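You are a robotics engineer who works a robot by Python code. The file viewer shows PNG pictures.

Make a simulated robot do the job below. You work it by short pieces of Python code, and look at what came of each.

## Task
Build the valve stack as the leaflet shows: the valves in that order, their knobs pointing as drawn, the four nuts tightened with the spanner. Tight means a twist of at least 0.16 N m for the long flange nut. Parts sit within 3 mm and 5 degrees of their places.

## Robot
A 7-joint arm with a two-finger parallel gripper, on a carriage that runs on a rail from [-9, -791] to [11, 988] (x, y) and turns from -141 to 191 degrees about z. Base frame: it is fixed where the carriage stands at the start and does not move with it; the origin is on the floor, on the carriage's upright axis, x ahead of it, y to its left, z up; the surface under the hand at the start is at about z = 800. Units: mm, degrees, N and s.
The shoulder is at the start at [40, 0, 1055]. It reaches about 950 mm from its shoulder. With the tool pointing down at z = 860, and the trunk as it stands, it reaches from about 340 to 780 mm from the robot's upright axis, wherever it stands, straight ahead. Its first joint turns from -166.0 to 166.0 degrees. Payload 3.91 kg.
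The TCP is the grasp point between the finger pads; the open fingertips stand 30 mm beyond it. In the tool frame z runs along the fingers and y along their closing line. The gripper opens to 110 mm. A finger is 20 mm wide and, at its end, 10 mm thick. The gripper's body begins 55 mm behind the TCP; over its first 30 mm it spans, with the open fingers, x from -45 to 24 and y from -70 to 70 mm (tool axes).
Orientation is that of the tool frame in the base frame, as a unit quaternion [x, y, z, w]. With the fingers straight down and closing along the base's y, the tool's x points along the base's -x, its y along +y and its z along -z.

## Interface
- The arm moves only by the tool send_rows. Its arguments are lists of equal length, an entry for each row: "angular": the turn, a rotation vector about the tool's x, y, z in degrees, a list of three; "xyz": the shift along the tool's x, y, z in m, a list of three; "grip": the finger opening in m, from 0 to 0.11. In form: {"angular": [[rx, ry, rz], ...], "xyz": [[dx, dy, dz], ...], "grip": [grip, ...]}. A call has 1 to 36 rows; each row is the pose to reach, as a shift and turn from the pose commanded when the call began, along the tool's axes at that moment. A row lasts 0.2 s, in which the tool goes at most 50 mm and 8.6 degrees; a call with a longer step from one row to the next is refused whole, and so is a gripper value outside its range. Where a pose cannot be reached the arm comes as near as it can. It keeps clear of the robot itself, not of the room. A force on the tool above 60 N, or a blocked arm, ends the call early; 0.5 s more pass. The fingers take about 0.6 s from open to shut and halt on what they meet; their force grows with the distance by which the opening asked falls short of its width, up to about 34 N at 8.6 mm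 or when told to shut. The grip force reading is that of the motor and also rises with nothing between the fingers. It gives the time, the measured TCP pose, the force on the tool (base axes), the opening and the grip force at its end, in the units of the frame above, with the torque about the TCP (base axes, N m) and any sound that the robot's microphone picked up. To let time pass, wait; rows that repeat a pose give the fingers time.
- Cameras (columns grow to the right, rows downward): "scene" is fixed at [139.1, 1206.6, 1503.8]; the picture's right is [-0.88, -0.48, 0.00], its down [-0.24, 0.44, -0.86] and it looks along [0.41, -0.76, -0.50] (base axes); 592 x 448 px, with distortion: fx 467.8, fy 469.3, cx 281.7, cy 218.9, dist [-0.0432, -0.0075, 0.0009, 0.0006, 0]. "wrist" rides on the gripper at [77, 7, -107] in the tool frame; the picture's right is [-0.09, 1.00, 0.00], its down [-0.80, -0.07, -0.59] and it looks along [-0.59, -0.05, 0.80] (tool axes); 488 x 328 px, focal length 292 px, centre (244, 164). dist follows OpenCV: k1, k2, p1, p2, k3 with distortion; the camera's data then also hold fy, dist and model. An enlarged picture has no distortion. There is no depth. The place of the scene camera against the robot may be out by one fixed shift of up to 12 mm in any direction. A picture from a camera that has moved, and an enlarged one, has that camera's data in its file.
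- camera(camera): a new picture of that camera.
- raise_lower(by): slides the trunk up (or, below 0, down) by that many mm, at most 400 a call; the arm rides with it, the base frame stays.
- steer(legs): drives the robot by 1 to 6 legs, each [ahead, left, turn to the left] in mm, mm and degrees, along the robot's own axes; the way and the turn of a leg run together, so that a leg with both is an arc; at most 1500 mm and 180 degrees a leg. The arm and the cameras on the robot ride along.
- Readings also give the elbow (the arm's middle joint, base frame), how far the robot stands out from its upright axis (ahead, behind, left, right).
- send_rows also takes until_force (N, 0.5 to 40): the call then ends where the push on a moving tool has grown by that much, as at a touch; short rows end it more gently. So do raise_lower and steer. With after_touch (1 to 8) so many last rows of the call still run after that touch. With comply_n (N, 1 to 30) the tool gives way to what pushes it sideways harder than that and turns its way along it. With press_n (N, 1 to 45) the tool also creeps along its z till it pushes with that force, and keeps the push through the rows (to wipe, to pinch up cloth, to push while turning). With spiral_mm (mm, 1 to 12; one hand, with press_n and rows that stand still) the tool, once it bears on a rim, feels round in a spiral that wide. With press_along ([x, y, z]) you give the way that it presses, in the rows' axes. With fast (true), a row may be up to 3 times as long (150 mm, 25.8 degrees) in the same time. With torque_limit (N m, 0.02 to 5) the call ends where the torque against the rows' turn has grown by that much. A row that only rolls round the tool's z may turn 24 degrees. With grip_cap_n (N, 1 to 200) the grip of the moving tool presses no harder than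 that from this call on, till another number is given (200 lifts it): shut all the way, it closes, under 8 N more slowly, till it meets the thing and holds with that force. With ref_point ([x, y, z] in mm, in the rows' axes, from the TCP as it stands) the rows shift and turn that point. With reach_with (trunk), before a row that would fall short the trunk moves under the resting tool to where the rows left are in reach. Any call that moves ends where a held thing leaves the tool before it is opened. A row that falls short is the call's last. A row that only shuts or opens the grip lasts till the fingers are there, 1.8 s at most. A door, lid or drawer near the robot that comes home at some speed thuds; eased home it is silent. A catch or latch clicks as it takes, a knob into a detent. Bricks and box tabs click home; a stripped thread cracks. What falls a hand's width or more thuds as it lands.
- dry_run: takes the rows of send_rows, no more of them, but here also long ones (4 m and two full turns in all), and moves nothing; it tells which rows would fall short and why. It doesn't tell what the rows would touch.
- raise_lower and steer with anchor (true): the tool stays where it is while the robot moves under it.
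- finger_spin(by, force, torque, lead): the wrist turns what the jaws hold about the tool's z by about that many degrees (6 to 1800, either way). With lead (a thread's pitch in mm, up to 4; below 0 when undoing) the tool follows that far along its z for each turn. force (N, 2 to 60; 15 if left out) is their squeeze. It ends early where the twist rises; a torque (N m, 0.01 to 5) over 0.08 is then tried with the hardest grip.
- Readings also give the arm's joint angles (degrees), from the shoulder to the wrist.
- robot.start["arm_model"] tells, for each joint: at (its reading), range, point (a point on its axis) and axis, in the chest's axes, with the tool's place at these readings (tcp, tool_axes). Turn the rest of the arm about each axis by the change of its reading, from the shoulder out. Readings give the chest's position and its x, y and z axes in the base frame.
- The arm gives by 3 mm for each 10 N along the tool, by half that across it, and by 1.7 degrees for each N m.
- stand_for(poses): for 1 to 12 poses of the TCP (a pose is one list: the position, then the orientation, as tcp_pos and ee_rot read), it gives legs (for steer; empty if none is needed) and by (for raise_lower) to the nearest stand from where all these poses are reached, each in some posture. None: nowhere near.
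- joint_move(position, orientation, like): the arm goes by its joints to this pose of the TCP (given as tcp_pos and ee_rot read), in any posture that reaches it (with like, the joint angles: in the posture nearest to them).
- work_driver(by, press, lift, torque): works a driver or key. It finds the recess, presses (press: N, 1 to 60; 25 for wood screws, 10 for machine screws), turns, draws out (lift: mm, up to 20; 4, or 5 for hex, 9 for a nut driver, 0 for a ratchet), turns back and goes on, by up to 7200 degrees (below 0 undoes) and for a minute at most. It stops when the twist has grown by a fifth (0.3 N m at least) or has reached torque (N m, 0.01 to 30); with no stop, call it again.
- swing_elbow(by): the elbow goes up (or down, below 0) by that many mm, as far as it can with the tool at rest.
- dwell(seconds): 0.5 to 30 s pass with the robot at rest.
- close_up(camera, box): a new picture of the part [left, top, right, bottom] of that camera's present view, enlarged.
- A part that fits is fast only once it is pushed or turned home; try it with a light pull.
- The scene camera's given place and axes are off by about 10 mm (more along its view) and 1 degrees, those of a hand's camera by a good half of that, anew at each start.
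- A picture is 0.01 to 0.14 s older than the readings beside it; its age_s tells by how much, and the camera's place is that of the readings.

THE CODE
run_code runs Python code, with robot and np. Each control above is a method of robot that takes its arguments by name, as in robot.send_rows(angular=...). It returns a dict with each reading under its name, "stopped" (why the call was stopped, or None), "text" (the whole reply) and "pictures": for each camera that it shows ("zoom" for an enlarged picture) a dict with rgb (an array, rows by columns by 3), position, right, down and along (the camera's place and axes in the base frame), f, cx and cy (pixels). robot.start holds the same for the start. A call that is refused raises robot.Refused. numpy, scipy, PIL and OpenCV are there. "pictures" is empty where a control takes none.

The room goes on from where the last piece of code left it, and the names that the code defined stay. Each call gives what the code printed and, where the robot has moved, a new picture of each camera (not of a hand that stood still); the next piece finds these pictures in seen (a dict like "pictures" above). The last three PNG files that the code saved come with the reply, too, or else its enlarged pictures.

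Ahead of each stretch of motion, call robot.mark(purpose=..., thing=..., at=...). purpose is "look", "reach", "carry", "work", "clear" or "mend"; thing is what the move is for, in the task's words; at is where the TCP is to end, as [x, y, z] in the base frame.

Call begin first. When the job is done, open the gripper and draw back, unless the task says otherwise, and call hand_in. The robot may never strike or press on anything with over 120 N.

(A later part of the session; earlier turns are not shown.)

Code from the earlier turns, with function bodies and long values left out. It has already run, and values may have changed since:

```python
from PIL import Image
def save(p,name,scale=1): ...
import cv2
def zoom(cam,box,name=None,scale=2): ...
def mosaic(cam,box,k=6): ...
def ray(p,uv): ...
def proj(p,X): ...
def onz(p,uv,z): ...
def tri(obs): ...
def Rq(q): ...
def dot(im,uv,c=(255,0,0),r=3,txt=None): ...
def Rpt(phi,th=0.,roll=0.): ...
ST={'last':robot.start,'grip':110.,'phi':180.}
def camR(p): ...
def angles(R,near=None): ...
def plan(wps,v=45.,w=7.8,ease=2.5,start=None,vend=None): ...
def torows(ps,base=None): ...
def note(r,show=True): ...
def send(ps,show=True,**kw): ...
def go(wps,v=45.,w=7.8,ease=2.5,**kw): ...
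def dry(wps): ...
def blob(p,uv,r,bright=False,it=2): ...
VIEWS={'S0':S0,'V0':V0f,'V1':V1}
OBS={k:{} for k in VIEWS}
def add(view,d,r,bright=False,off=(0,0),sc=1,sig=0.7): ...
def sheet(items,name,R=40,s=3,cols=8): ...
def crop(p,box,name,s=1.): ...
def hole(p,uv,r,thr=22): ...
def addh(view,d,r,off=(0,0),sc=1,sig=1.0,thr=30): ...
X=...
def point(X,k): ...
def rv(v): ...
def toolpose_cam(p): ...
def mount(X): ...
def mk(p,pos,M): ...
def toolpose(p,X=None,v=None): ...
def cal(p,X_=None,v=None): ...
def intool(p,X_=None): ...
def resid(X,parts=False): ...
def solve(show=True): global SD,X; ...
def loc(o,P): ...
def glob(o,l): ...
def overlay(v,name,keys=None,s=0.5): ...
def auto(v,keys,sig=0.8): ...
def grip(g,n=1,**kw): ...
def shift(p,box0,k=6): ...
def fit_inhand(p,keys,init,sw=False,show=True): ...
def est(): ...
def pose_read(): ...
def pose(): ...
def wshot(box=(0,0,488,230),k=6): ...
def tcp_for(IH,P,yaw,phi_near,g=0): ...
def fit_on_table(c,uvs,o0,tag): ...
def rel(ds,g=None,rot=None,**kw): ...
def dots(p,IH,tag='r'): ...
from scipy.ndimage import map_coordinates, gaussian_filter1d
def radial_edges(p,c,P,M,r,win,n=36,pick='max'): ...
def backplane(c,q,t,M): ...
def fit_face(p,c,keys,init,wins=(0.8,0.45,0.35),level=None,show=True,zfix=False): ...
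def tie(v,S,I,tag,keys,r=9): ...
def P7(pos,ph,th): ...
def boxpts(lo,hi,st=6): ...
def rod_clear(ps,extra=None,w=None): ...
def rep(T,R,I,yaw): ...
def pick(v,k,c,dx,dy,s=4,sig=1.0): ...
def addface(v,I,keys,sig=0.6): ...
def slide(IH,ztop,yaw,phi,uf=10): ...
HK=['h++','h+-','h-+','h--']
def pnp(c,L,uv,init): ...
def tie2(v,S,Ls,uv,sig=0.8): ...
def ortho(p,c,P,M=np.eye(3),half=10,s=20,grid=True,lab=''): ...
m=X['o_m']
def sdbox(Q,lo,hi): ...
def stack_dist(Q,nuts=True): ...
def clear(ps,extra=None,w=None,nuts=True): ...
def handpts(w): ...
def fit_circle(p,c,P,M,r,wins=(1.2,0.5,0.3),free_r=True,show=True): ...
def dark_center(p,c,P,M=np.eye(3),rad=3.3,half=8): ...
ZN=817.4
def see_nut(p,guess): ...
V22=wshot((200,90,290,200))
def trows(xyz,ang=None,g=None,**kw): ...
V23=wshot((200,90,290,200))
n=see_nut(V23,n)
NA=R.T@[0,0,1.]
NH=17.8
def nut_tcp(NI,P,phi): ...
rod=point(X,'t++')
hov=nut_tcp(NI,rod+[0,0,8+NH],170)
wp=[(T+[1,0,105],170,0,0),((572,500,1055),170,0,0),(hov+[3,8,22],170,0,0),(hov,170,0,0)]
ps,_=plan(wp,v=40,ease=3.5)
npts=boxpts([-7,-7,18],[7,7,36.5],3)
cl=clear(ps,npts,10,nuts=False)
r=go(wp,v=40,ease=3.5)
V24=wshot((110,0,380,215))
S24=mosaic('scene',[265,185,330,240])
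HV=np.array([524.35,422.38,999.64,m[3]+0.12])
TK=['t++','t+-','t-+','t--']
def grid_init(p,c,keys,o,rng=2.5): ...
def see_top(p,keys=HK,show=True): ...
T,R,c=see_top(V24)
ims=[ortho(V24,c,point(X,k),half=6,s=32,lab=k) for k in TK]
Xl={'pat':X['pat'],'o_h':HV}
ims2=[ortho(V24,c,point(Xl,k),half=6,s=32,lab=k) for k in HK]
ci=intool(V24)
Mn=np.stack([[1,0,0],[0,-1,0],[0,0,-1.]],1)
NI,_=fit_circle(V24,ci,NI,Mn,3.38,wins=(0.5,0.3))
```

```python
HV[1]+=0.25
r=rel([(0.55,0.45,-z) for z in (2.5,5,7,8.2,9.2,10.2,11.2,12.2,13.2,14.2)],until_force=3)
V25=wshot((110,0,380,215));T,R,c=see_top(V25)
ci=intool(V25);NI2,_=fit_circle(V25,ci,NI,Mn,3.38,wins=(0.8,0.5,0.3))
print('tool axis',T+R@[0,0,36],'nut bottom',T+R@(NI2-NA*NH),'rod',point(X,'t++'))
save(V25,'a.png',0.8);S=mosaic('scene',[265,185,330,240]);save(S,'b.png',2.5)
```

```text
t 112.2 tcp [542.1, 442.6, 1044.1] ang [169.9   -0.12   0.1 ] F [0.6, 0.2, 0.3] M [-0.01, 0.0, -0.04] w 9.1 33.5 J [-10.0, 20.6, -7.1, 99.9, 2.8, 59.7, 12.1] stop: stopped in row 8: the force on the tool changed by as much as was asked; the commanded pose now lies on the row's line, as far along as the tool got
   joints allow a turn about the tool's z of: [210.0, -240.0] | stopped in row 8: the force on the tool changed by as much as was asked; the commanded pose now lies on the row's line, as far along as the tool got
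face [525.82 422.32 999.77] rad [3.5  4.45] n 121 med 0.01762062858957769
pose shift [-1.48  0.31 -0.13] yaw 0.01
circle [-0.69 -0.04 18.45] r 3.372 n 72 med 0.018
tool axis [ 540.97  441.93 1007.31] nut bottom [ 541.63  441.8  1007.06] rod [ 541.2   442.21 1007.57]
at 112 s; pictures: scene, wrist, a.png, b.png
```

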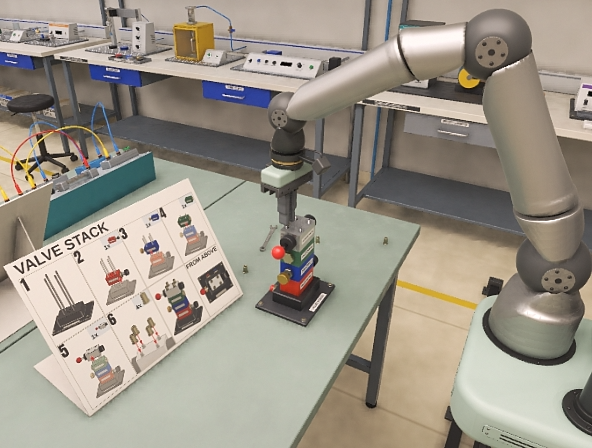

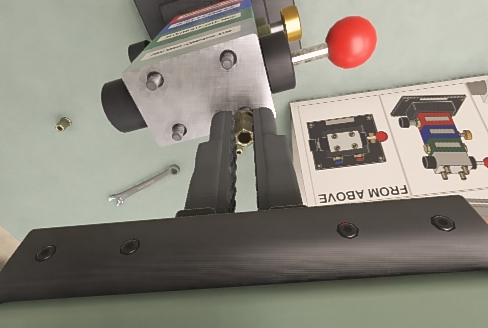

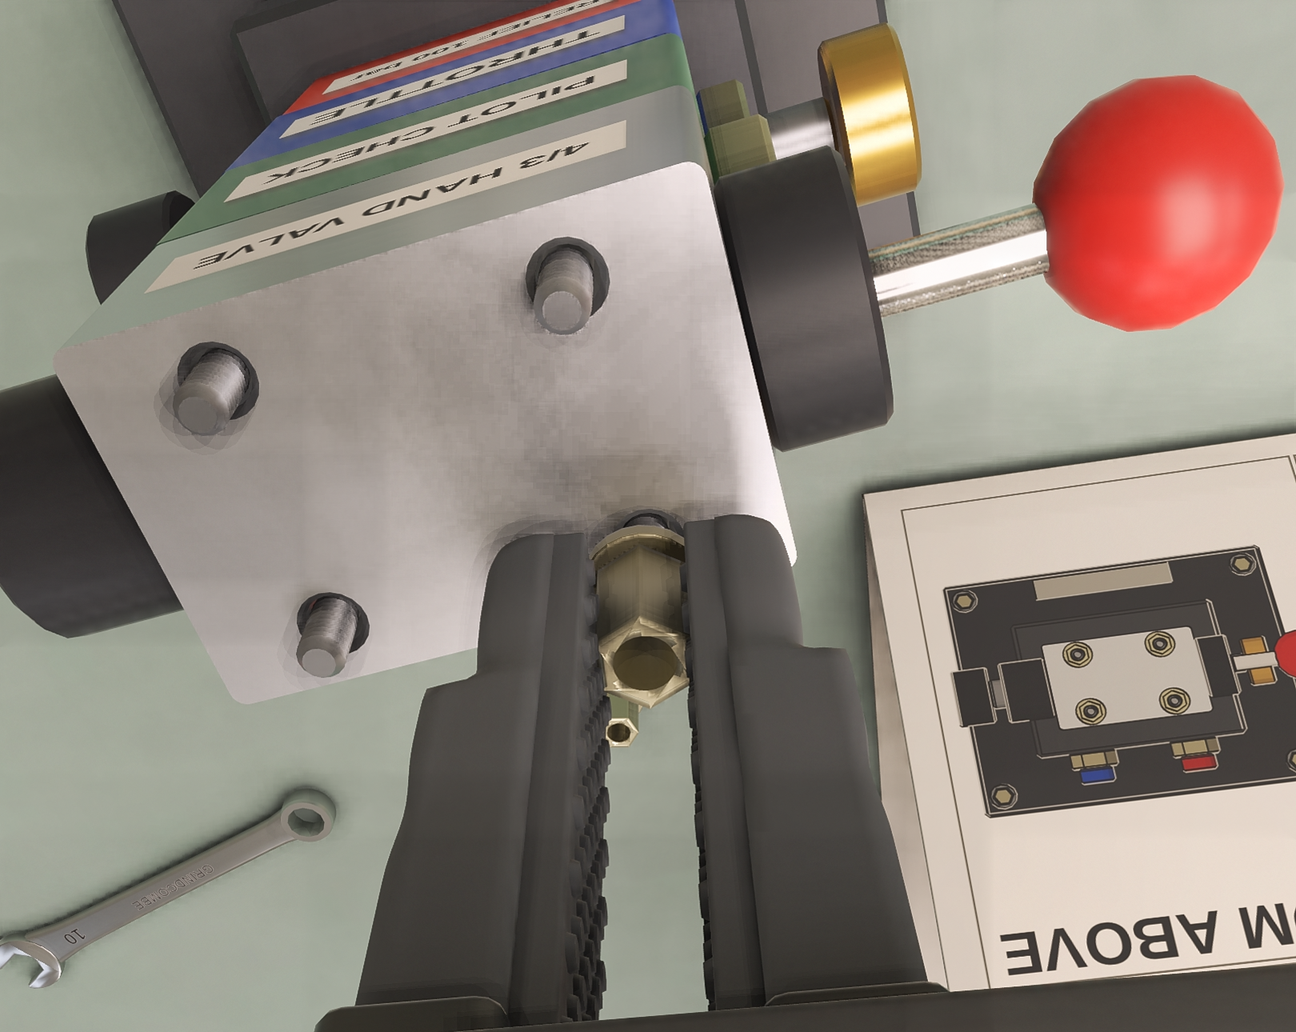

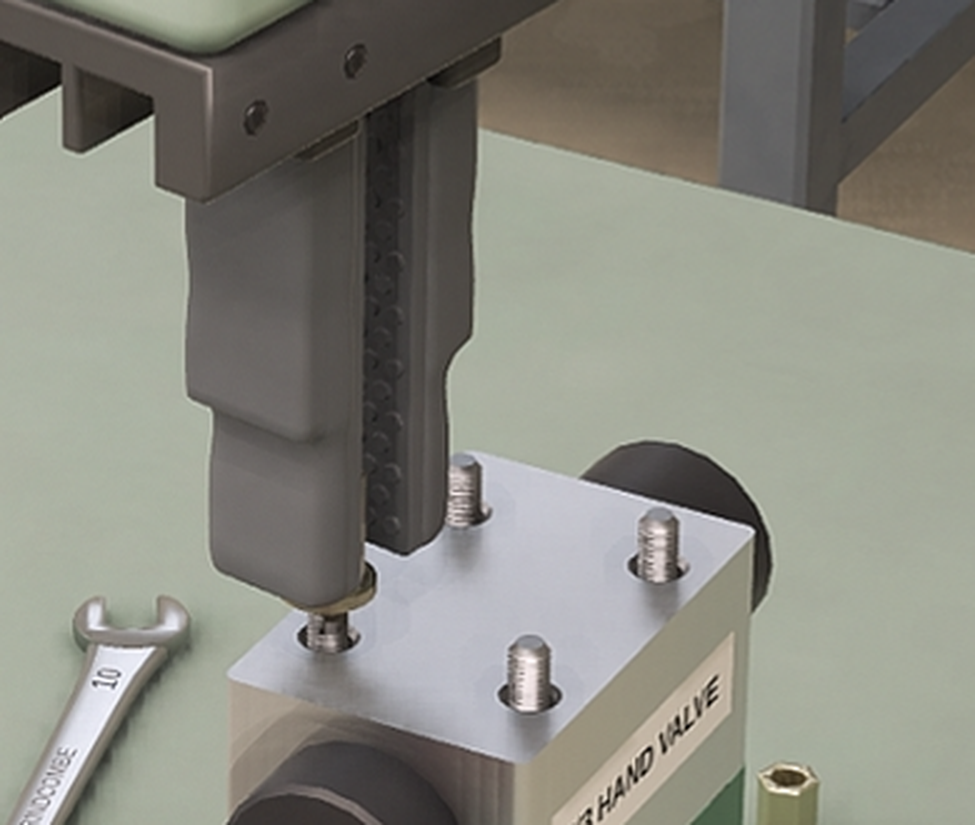

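```python
robot.mark(purpose='work',thing='long flange nut',at=[541,442,1037])
angs=[0,0,10,28,48,68,88,108,128,144,152]
r=trows([(0,0,0)]*len(angs),[(0,0,a) for a in angs],press_n=4,torque_limit=0.15)
def nutcheck(rodk,NI,name='a.png',keys=HK):
    p=wshot((110,0,380,215));T,R,c=see_top(p,keys)
    n,_=fit_circle(p,intool(p),NI,Mn,3.38,wins=(0.8,0.5,0.3))
    print('tool axis-rod',T+R@[0,0,36]-point(X,rodk),'nut bottom-rod',T+R@(n-NA*NH)-point(X,rodk))
    save(p,name,0.8);return p,T,R
p,T,R=nutcheck('t++',NI);S=mosaic('scene',[265,185,330,240]);save(S,'b.png',2.5)
```

```text
t 114.8 tcp [540.9, 443.3, 1039.9] ang [17.83  0.28  0.3 ] F [-1.8, 3.4, 2.1] M [0.0, -0.02, -0.02] w 9.1 33.9 J [-31.9, 24.1, -35.5, 100.2, 16.1, 60.7, 153.0] stop: None
   joints allow a turn about the tool's z of: [60.0, -360.0]
face [524.76 423.44 999.45] rad [3.5  4.46] n 83 med 0.02919445248692476
pose shift [-0.69 -0.56  0.19] yaw 0.84
circle [-0.31 -0.07 18.45] r 3.344 n 71 med 0.033
tool axis-rod [ 0.24  0.17 -4.12] nut bottom-rod [-0.05  0.11 -4.37]
at 115 s; pictures: scene, wrist, a.png, b.png
```

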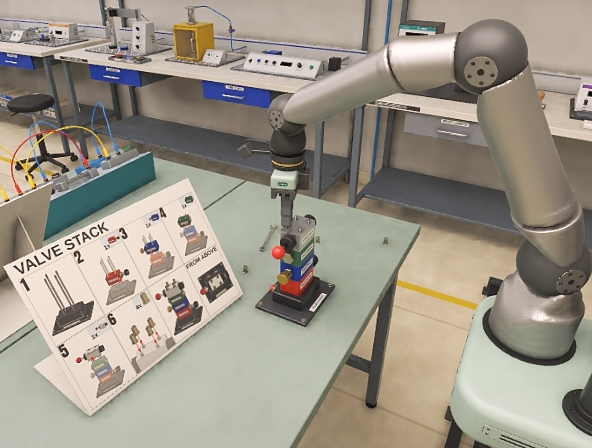

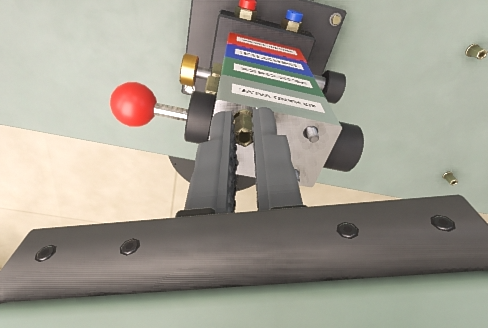

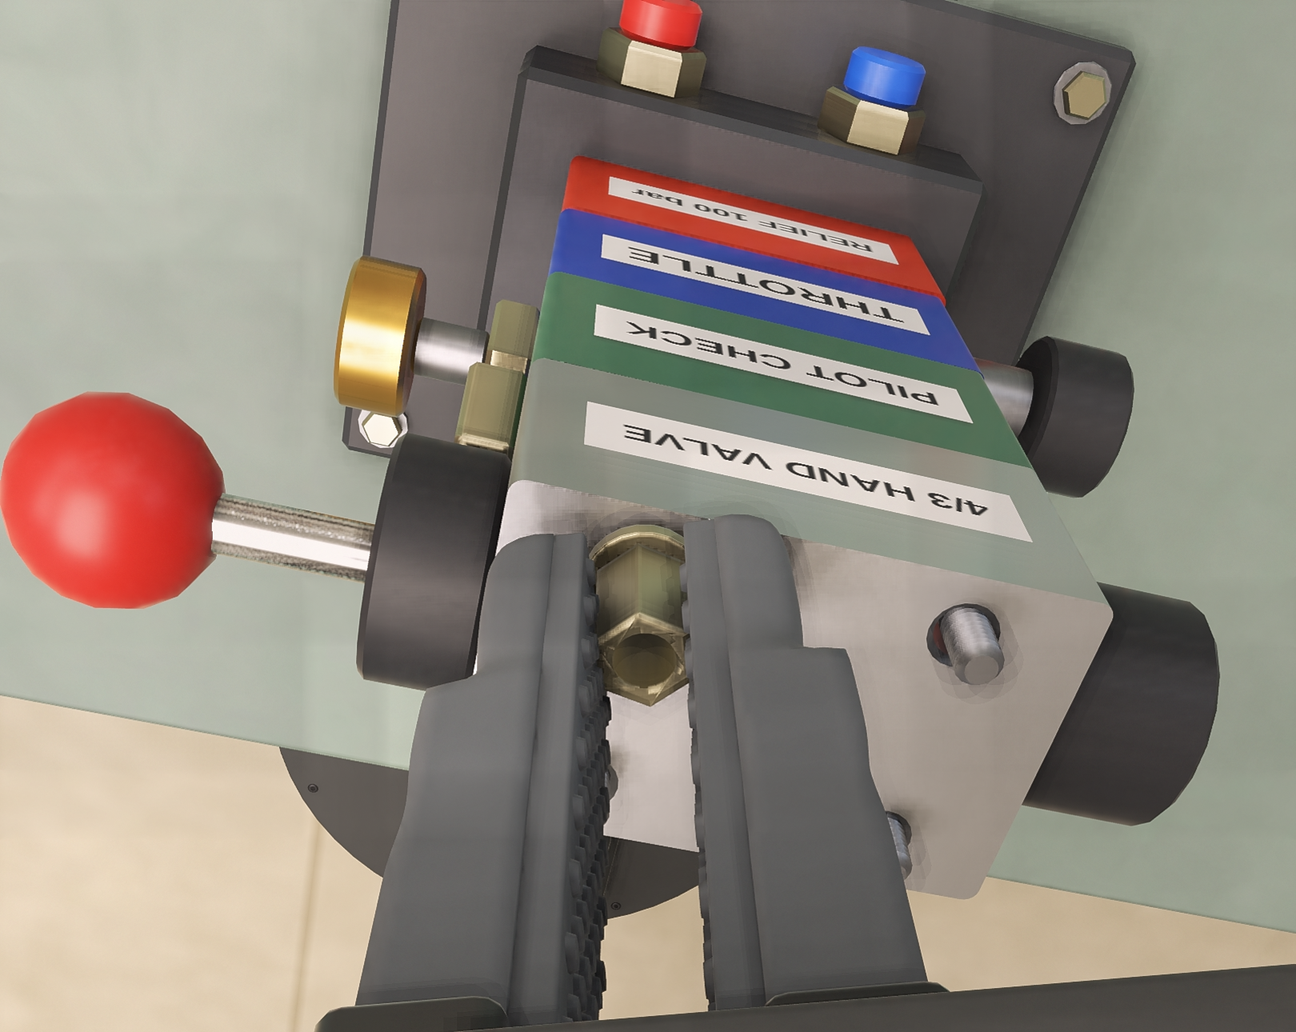

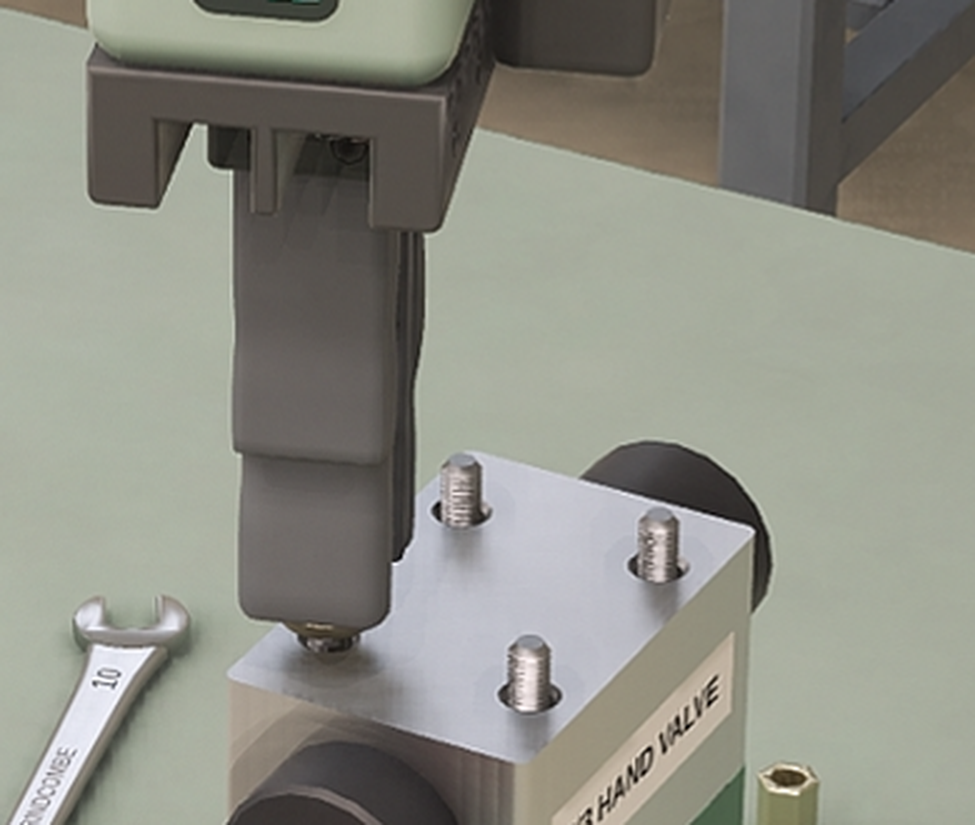

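```python
r=note(robot.finger_spin(by=1800,lead=1.0));ST['grip']=r['gripper_width']
p=wshot((110,0,380,215));save(p,'a.png',0.8)
S=mosaic('scene',[265,185,330,240]);save(S,'b.png',2.5)
```

```text
t 176.7 tcp [541.0, 442.3, 1035.8] ang [-23.54  -0.12   0.56] F [-0.1, -0.2, 0.6] M [0.0, 0.03, 0.02] w 17.5 0.1 J [-54.6, 42.4, -74.1, 100.6, 43.7, 71.6, 172.4] stop: None
   mean force: [0.3, 0.28, 0.13] | fingers rolled: 1120.0 | strokes: 7
at 177 s; pictures: scene, wrist, a.png, b.png
```

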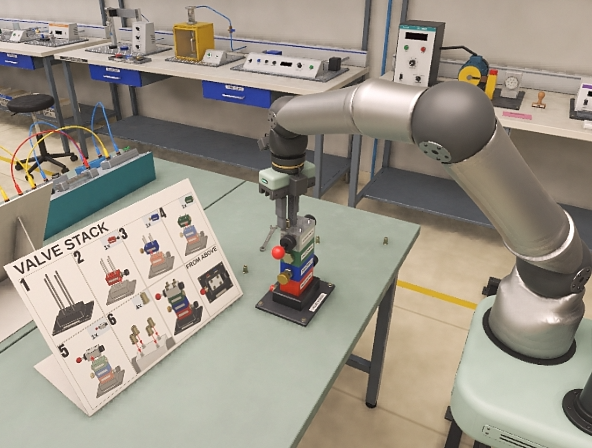

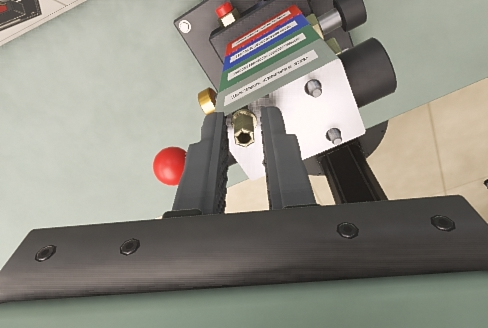

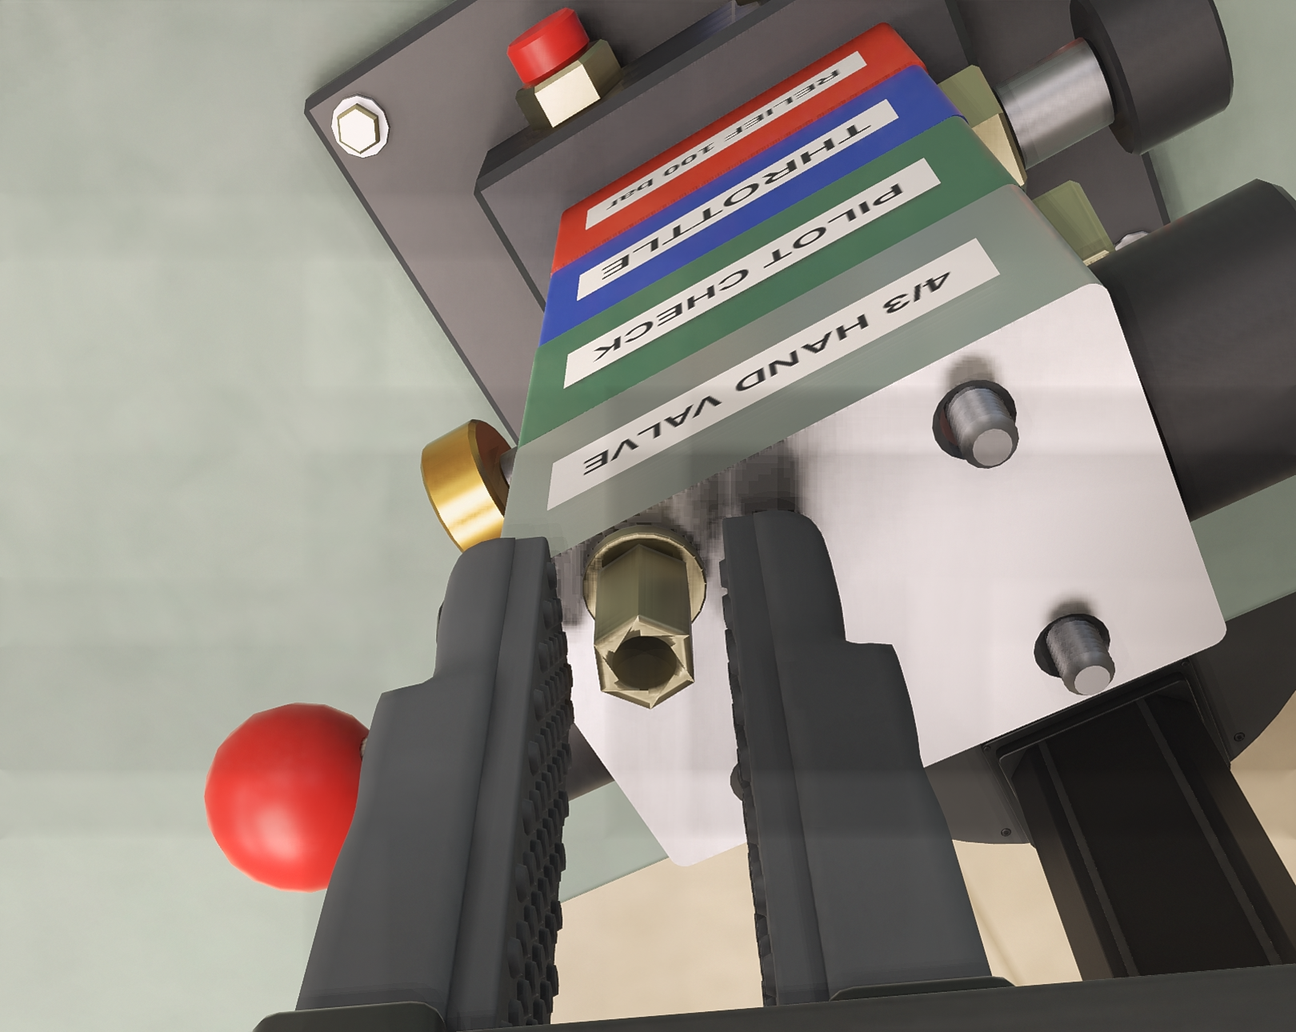

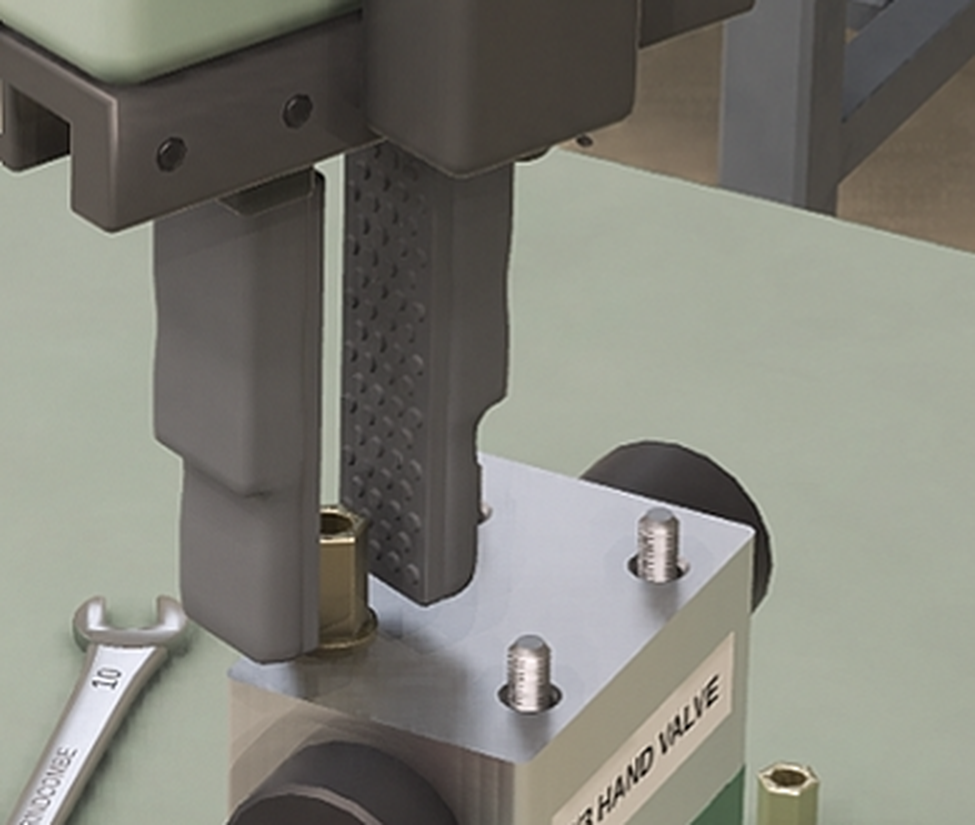

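```python
print(r['text']);print({k:v for k,v in r.items() if k not in('text','pictures')})
T,R,c=see_top(p,['h+-','h--'])
rod=point(X,'t++');P,_=fit_circle(p,c,np.r_[rod[:2],HV[2]+NH],np.eye(3),3.38,wins=(0.8,0.5,0.3));print(P-rod)
cs=cal(S);im=cv2.resize(S['rgb'],None,fx=3,fy=3,interpolation=cv2.INTER_CUBIC)
for k in TK: dot(im,proj(cs,point(X,k))*3,(0,255,255),3)
for z in(HV[2]+NH,): dot(im,proj(cs,np.r_[rod[:2],z])*3,(255,0,0),3)
for k in HK: dot(im,proj(cs,point({'pat':X['pat'],'o_h':HV},k))*3,(0,255,0),3)
Image.fromarray(im).save('a.png')
```

```text
t: 176.7
tcp_pos: [541.0, 442.3, 1035.8]
ee_rot: [0.979, -0.204, 0.0, -0.005]
wrist_force: [-0.1, -0.2, 0.6]
mean force: [0.3, 0.28, 0.13]
moment: [0.0, 0.03, 0.02]
gripper_width: 17.5
grip_force: 0.1
joint angles: [-54.6, 42.4, -74.1, 100.6, 43.7, 71.6, 172.4]
elbow: [230.3, 596.7, 1325.6]
trunk travel left (down, up): [-499.0, 91.0]
robot x, y, heading: [4.7, 406.1, -0.1]
stands out: [632.0, 209.0, 795.0, 1407.0]
chest position: [4.5, 404.2, 1055.5]
chest axes: [[1.0, 0.0, 0.0], [0.0, 1.0, 0.0], [0.0, 0.0, 1.0]]
fingers rolled: 1120.0
strokes: 7
{'stopped': None, 't': 176.7, 'tcp_pos': [541.0, 442.3, 1035.8], 'ee_rot': [0.979, -0.204, 0.0, -0.005], 'wrist_force': [-0.1, -0.2, 0.6], 'mean force': [0.3, 0.28, 0.13], 'moment': [0.0, 0.03, 0.02], 'gripper_width': 17.5, 'grip_force': 0.1, 'joint angles': [-54.6, 42.4, -74.1, 100.6, 43.7, 71.6, 172.4], 'elbow': [230.3, 596.7, 1325.6], 'trunk travel left (down, up)': [-499.0, 91.0], 'robot x, y, heading': [4.7, 406.1, -0.1], 'stands out': [632.0, 209.0, 795.0, 1407.0], 'chest position': [4.5, 404.2, 1055.5], 'chest axes': [[1.0, 0.0, 0.0], [0.0, 1.0, 0.0], [0.0, 0.0, 1.0]], 'fingers rolled': 1120.0, 'strokes': 7}
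face [524.4  422.38 999.33] rad [3.5  4.44] n 69 med 0.015728284389965097
pose shift [-0.05  0.25  0.31] yaw -0.02
circle [ 540.66  442.49 1017.44] r 3.382 n 72 med 0.016
[-0.54  0.28  9.87]
at 177 s; pictures: a.png
```

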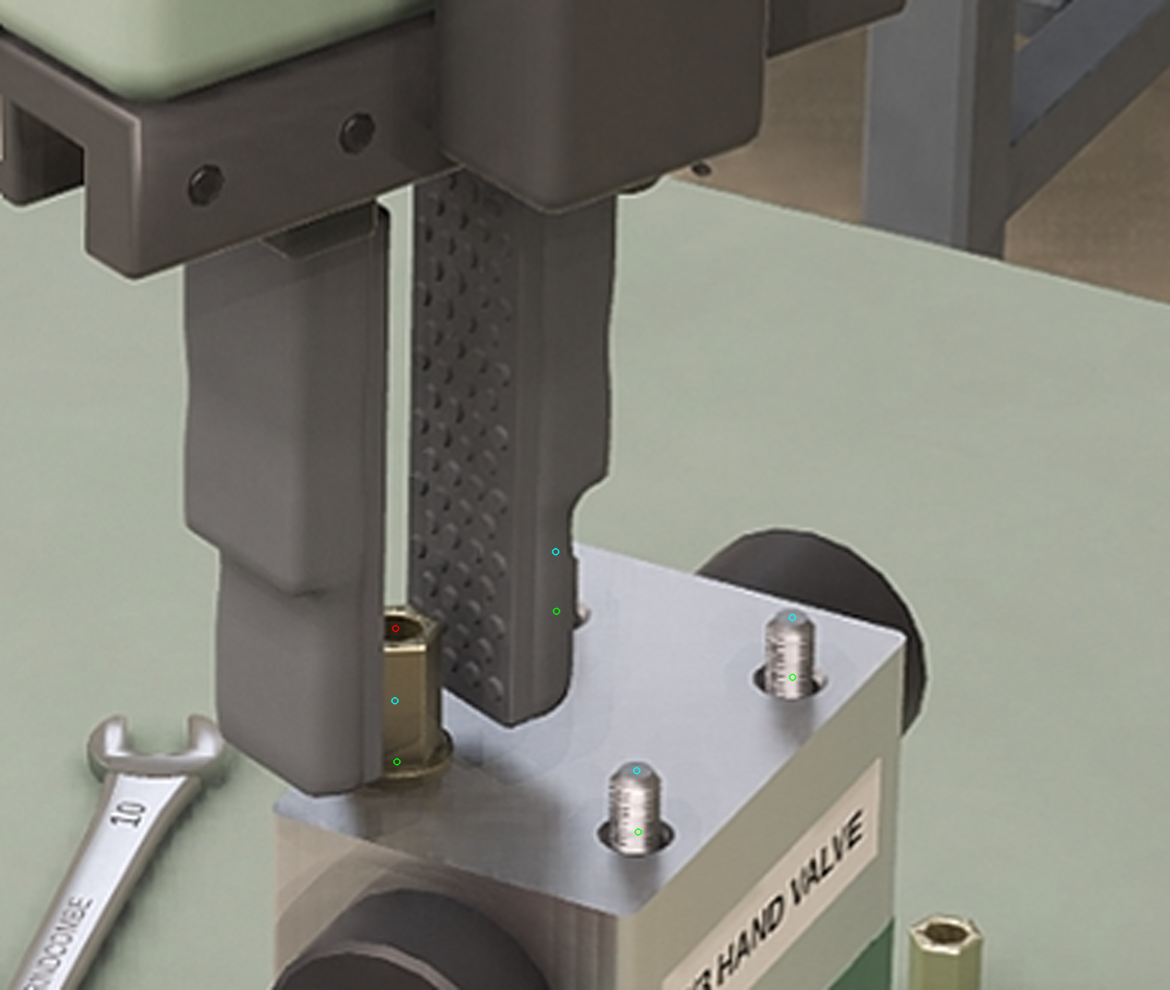

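```python
def roll_rows(total,step=22.,ease=2):
    n=int(np.ceil(abs(total)/step+ease));tt=np.linspace(0,n,n*20+1);vel=np.minimum(1,np.minimum(tt,n-tt)/ease)
    c=np.r_[0,np.cumsum((vel[1:]+vel[:-1])/2)];return list(c[20::20]/c[-1]*total)
a=roll_rows(-300)
r=trows([(0,0,0)]*len(a),[(0,0,x) for x in a],g=17.5);ST['phi']=276.5
assert not r['stopped']
r=note(robot.finger_spin(by=640,lead=1.0));ST['grip']=r['gripper_width']
p=wshot((110,0,380,215));save(p,'a.png',0.8)
S=mosaic('scene',[265,185,330,240]);save(S,'b.png',2.5)
```

```text
t 180.3 tcp [540.5, 441.8, 1036.2] ang [-83.35  -0.31   0.18] F [-0.5, -0.2, -0.1] M [0.0, -0.01, 0.02] w 17.5 0.2 J [-13.9, 21.2, -12.1, 100.6, 5.4, 58.7, -96.7] stop: None
   joints allow a turn about the tool's z of: [310.0, -80.0]
t 208.0 tcp [540.9, 442.0, 1036.1] ang [356.91   0.68   0.36] F [-0.6, 0.0, -0.8] M [-0.01, -0.03, 0.01] w 17.4 0.0 J [-42.5, 28.2, -50.2, 101.1, 24.8, 61.6, 166.8] stop: None
   mean force: [0.08, -0.02, -0.01] | fingers rolled: 640.0 | strokes: 4
at 208 s; pictures: scene, wrist, a.png, b.png
```

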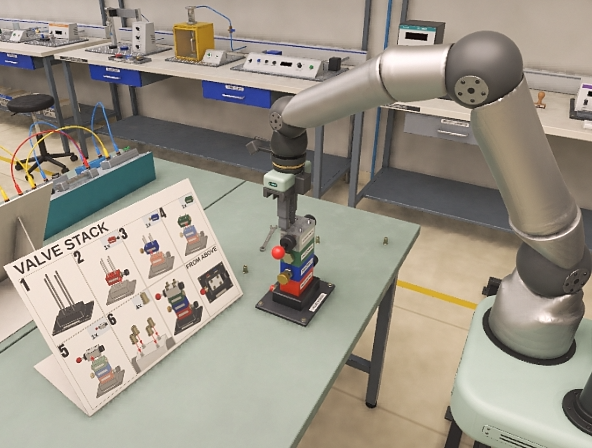

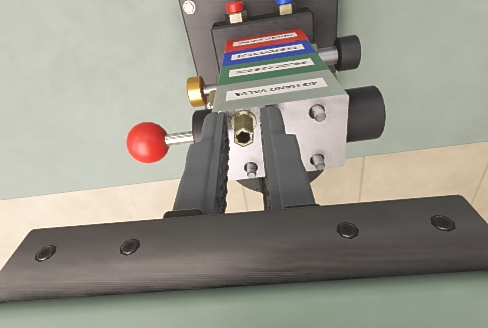

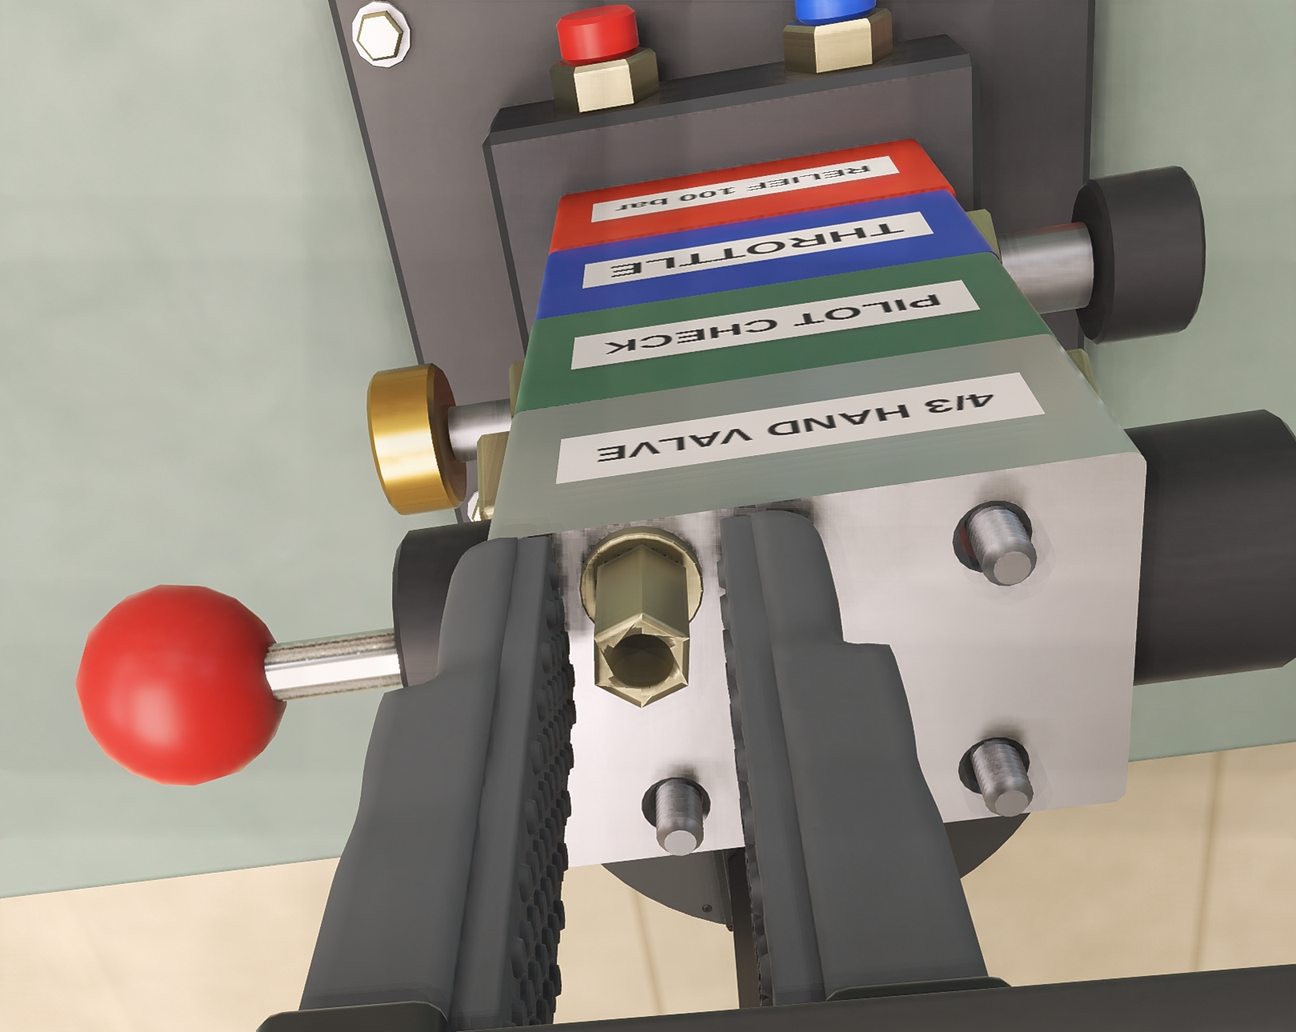

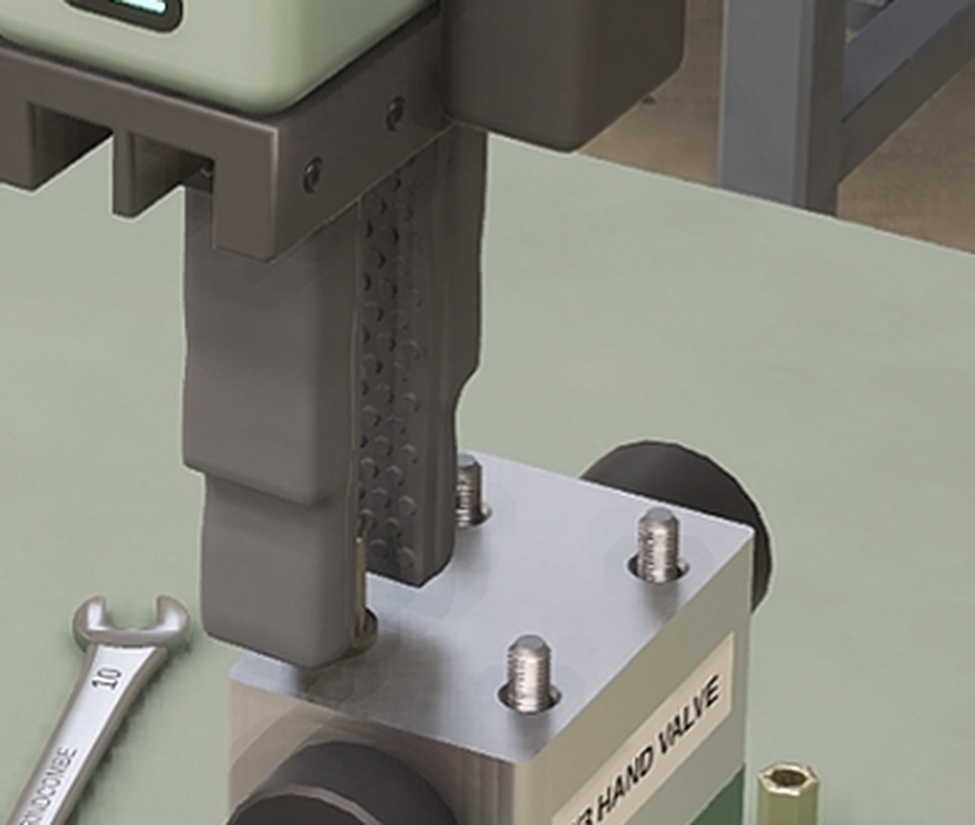

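```python
T,R,c=see_top(p,['h+-','h--','h-+'])
P,_=fit_circle(p,c,np.r_[rod[:2],HV[2]+NH],np.eye(3),3.38,wins=(0.8,0.5,0.3));print(P-rod,'cam',c['position']-P)
d=(c['position']-P);u=d[:2]/np.linalg.norm(d[:2]);print('height over seat',-((P-rod)[:2]@u)/np.linalg.norm(d[:2])*d[2])
ims=[ortho(p,c,point(X,k),half=6,s=32,lab=k) for k in TK[1:]]
for im in ims: cv2.circle(im,(192,192),int(2*32),(0,255,255),1)
a=ortho(p,c,np.r_[rod[:2],HV[2]],half=12,s=24);cv2.circle(a,(288,288),int(7*24),(0,255,255),1)
b=ortho(p,c,np.r_[rod[:2],HV[2]+NH],half=12,s=24)
Image.fromarray(np.vstack([np.hstack(ims),np.hstack([a,b])])).save('a.png')
# the same for the nut on the table, for comparison
c22=cal(V22);a=ortho(V22,c22,np.r_[590.78,557.1,ZN-NH],half=12,s=24);cv2.circle(a,(288,288),int(7*24),(0,255,255),1)
b=ortho(V22,c22,np.r_[590.78,557.1,ZN],half=12,s=24);Image.fromarray(np.hstack([a,b])).save('b.png')
```

```text
face [524.62 422.72 999.18] rad [3.5  4.45] n 105 med 0.01530887355752153
pose shift [-0.27 -0.09  0.46] yaw 0.01
circle [ 540.83  442.34 1017.44] r 3.366 n 72 med 0.018
[-0.37  0.13  9.87] cam [ 74.34 -11.92 127.27]
height over seat 0.6547730128640196
at 208 s; pictures: a.png, b.png
```

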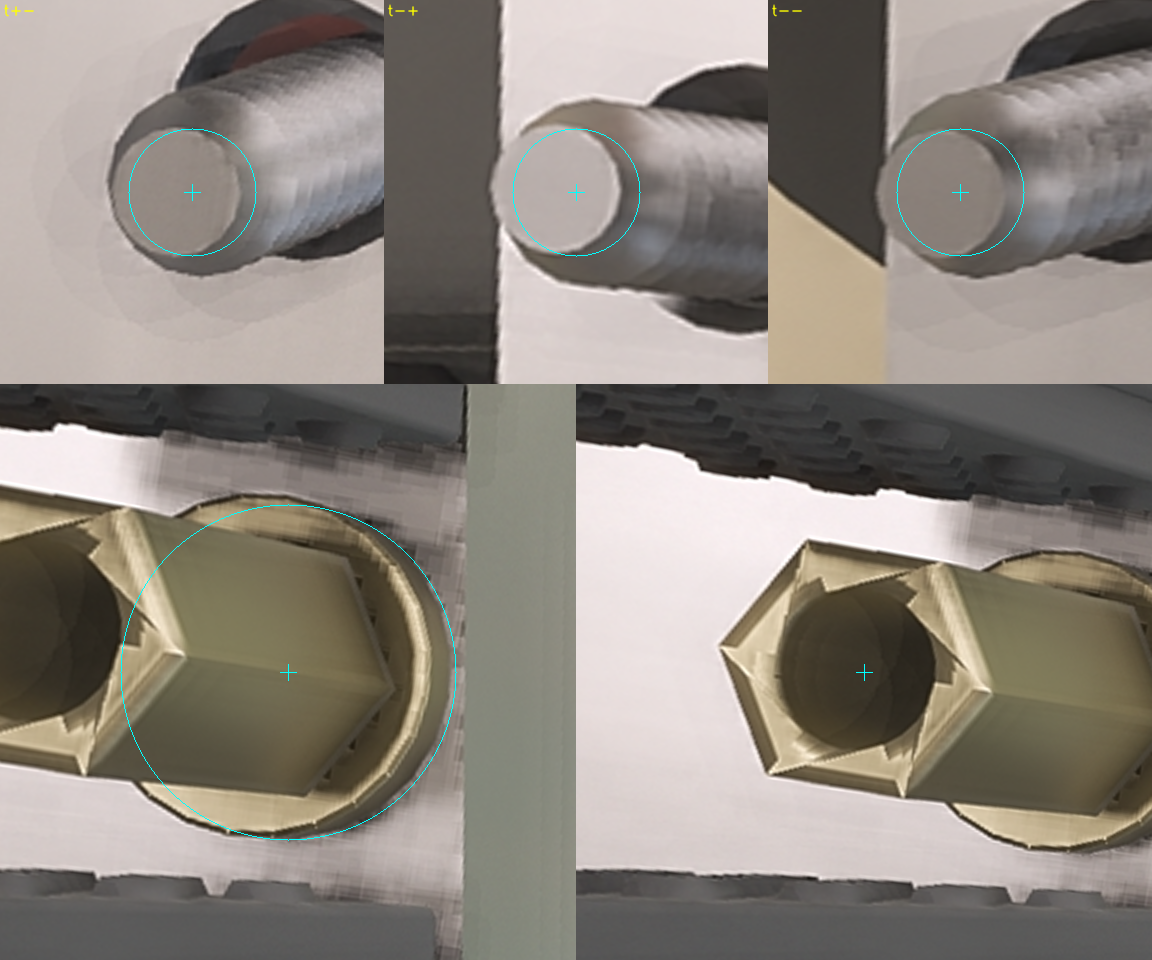

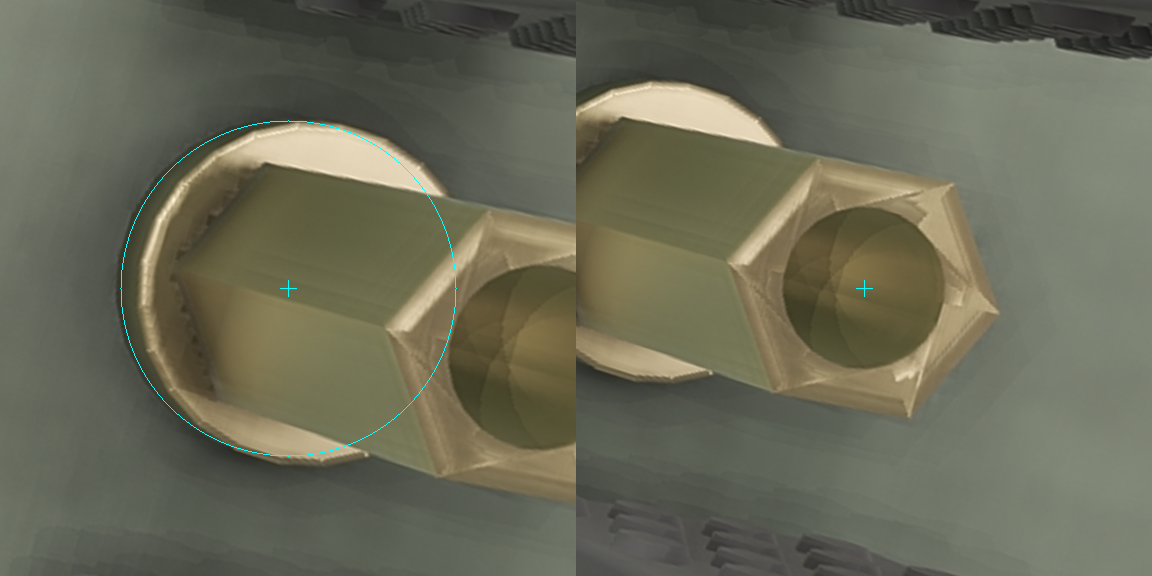

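```python
a=roll_rows(-174.3);ST['phi']=171.2
r=trows([(0,0,0)]*len(a),[(0,0,x) for x in a],g=17.5)
r=grip(0,grip_cap_n=10)
r=trows([(0,0,-z) for z in (0.8,1.6,2.2,2.2,2.2,2.2)])
r=trows([(0,0,z) for z in (1.1,2.2,2.2,2.2,2.2,2.2,2.2)],[(0,0,x) for x in (0,0,6,12,15,15,15)])
p=wshot((110,0,380,215));save(p,'a.png',0.8)
```

```text
t 210.5 tcp [539.7, 441.7, 1034.3] ang [171.28  -0.33  -0.25] F [0.3, 0.0, 0.0] M [0.0, 0.03, -0.02] w 17.4 0.1 J [-14.6, 21.1, -12.9, 100.9, 5.6, 58.2, 8.3] stop: None
   joints allow a turn about the tool's z of: [210.0, -230.0]
t 211.2 tcp [540.1, 442.3, 1034.9] ang [171.05  -0.32  -0.26] F [0.9, 0.3, 0.0] M [0.01, 0.04, 0.01] w 9.8 12.9 J [-14.7, 21.1, -13.0, 100.9, 5.6, 58.3, 8.7] stop: None
   mean force: [0.1, 0.84, -0.08] | joints allow a turn about the tool's z of: [210.0, -230.0]
t 212.5 tcp [540.2, 442.3, 1034.9] ang [171.05  -0.22  -0.13] F [-0.5, 2.8, -5.8] M [0.05, 0.03, -0.02] w 9.7 13.1 J [-14.7, 21.2, -13.0, 100.8, 5.6, 58.4, 8.7] stop: None
   mean force: [-0.97, 2.49, -6.73] | joints allow a turn about the tool's z of: [210.0, -230.0]
t 214.0 tcp [542.1, 442.3, 1035.7] ang [155.99  -0.15  -0.38] F [0.3, -0.7, -0.3] M [-0.01, 0.03, 0.05] w 10.1 15.5 J [-16.7, 21.5, -15.6, 100.6, 6.8, 58.5, 22.7] stop: None
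   mean force: [0.18, 0.86, 0.56] | joints allow a turn about the tool's z of: [190.0, -210.0]
at 214 s; pictures: scene, wrist, a.png
```

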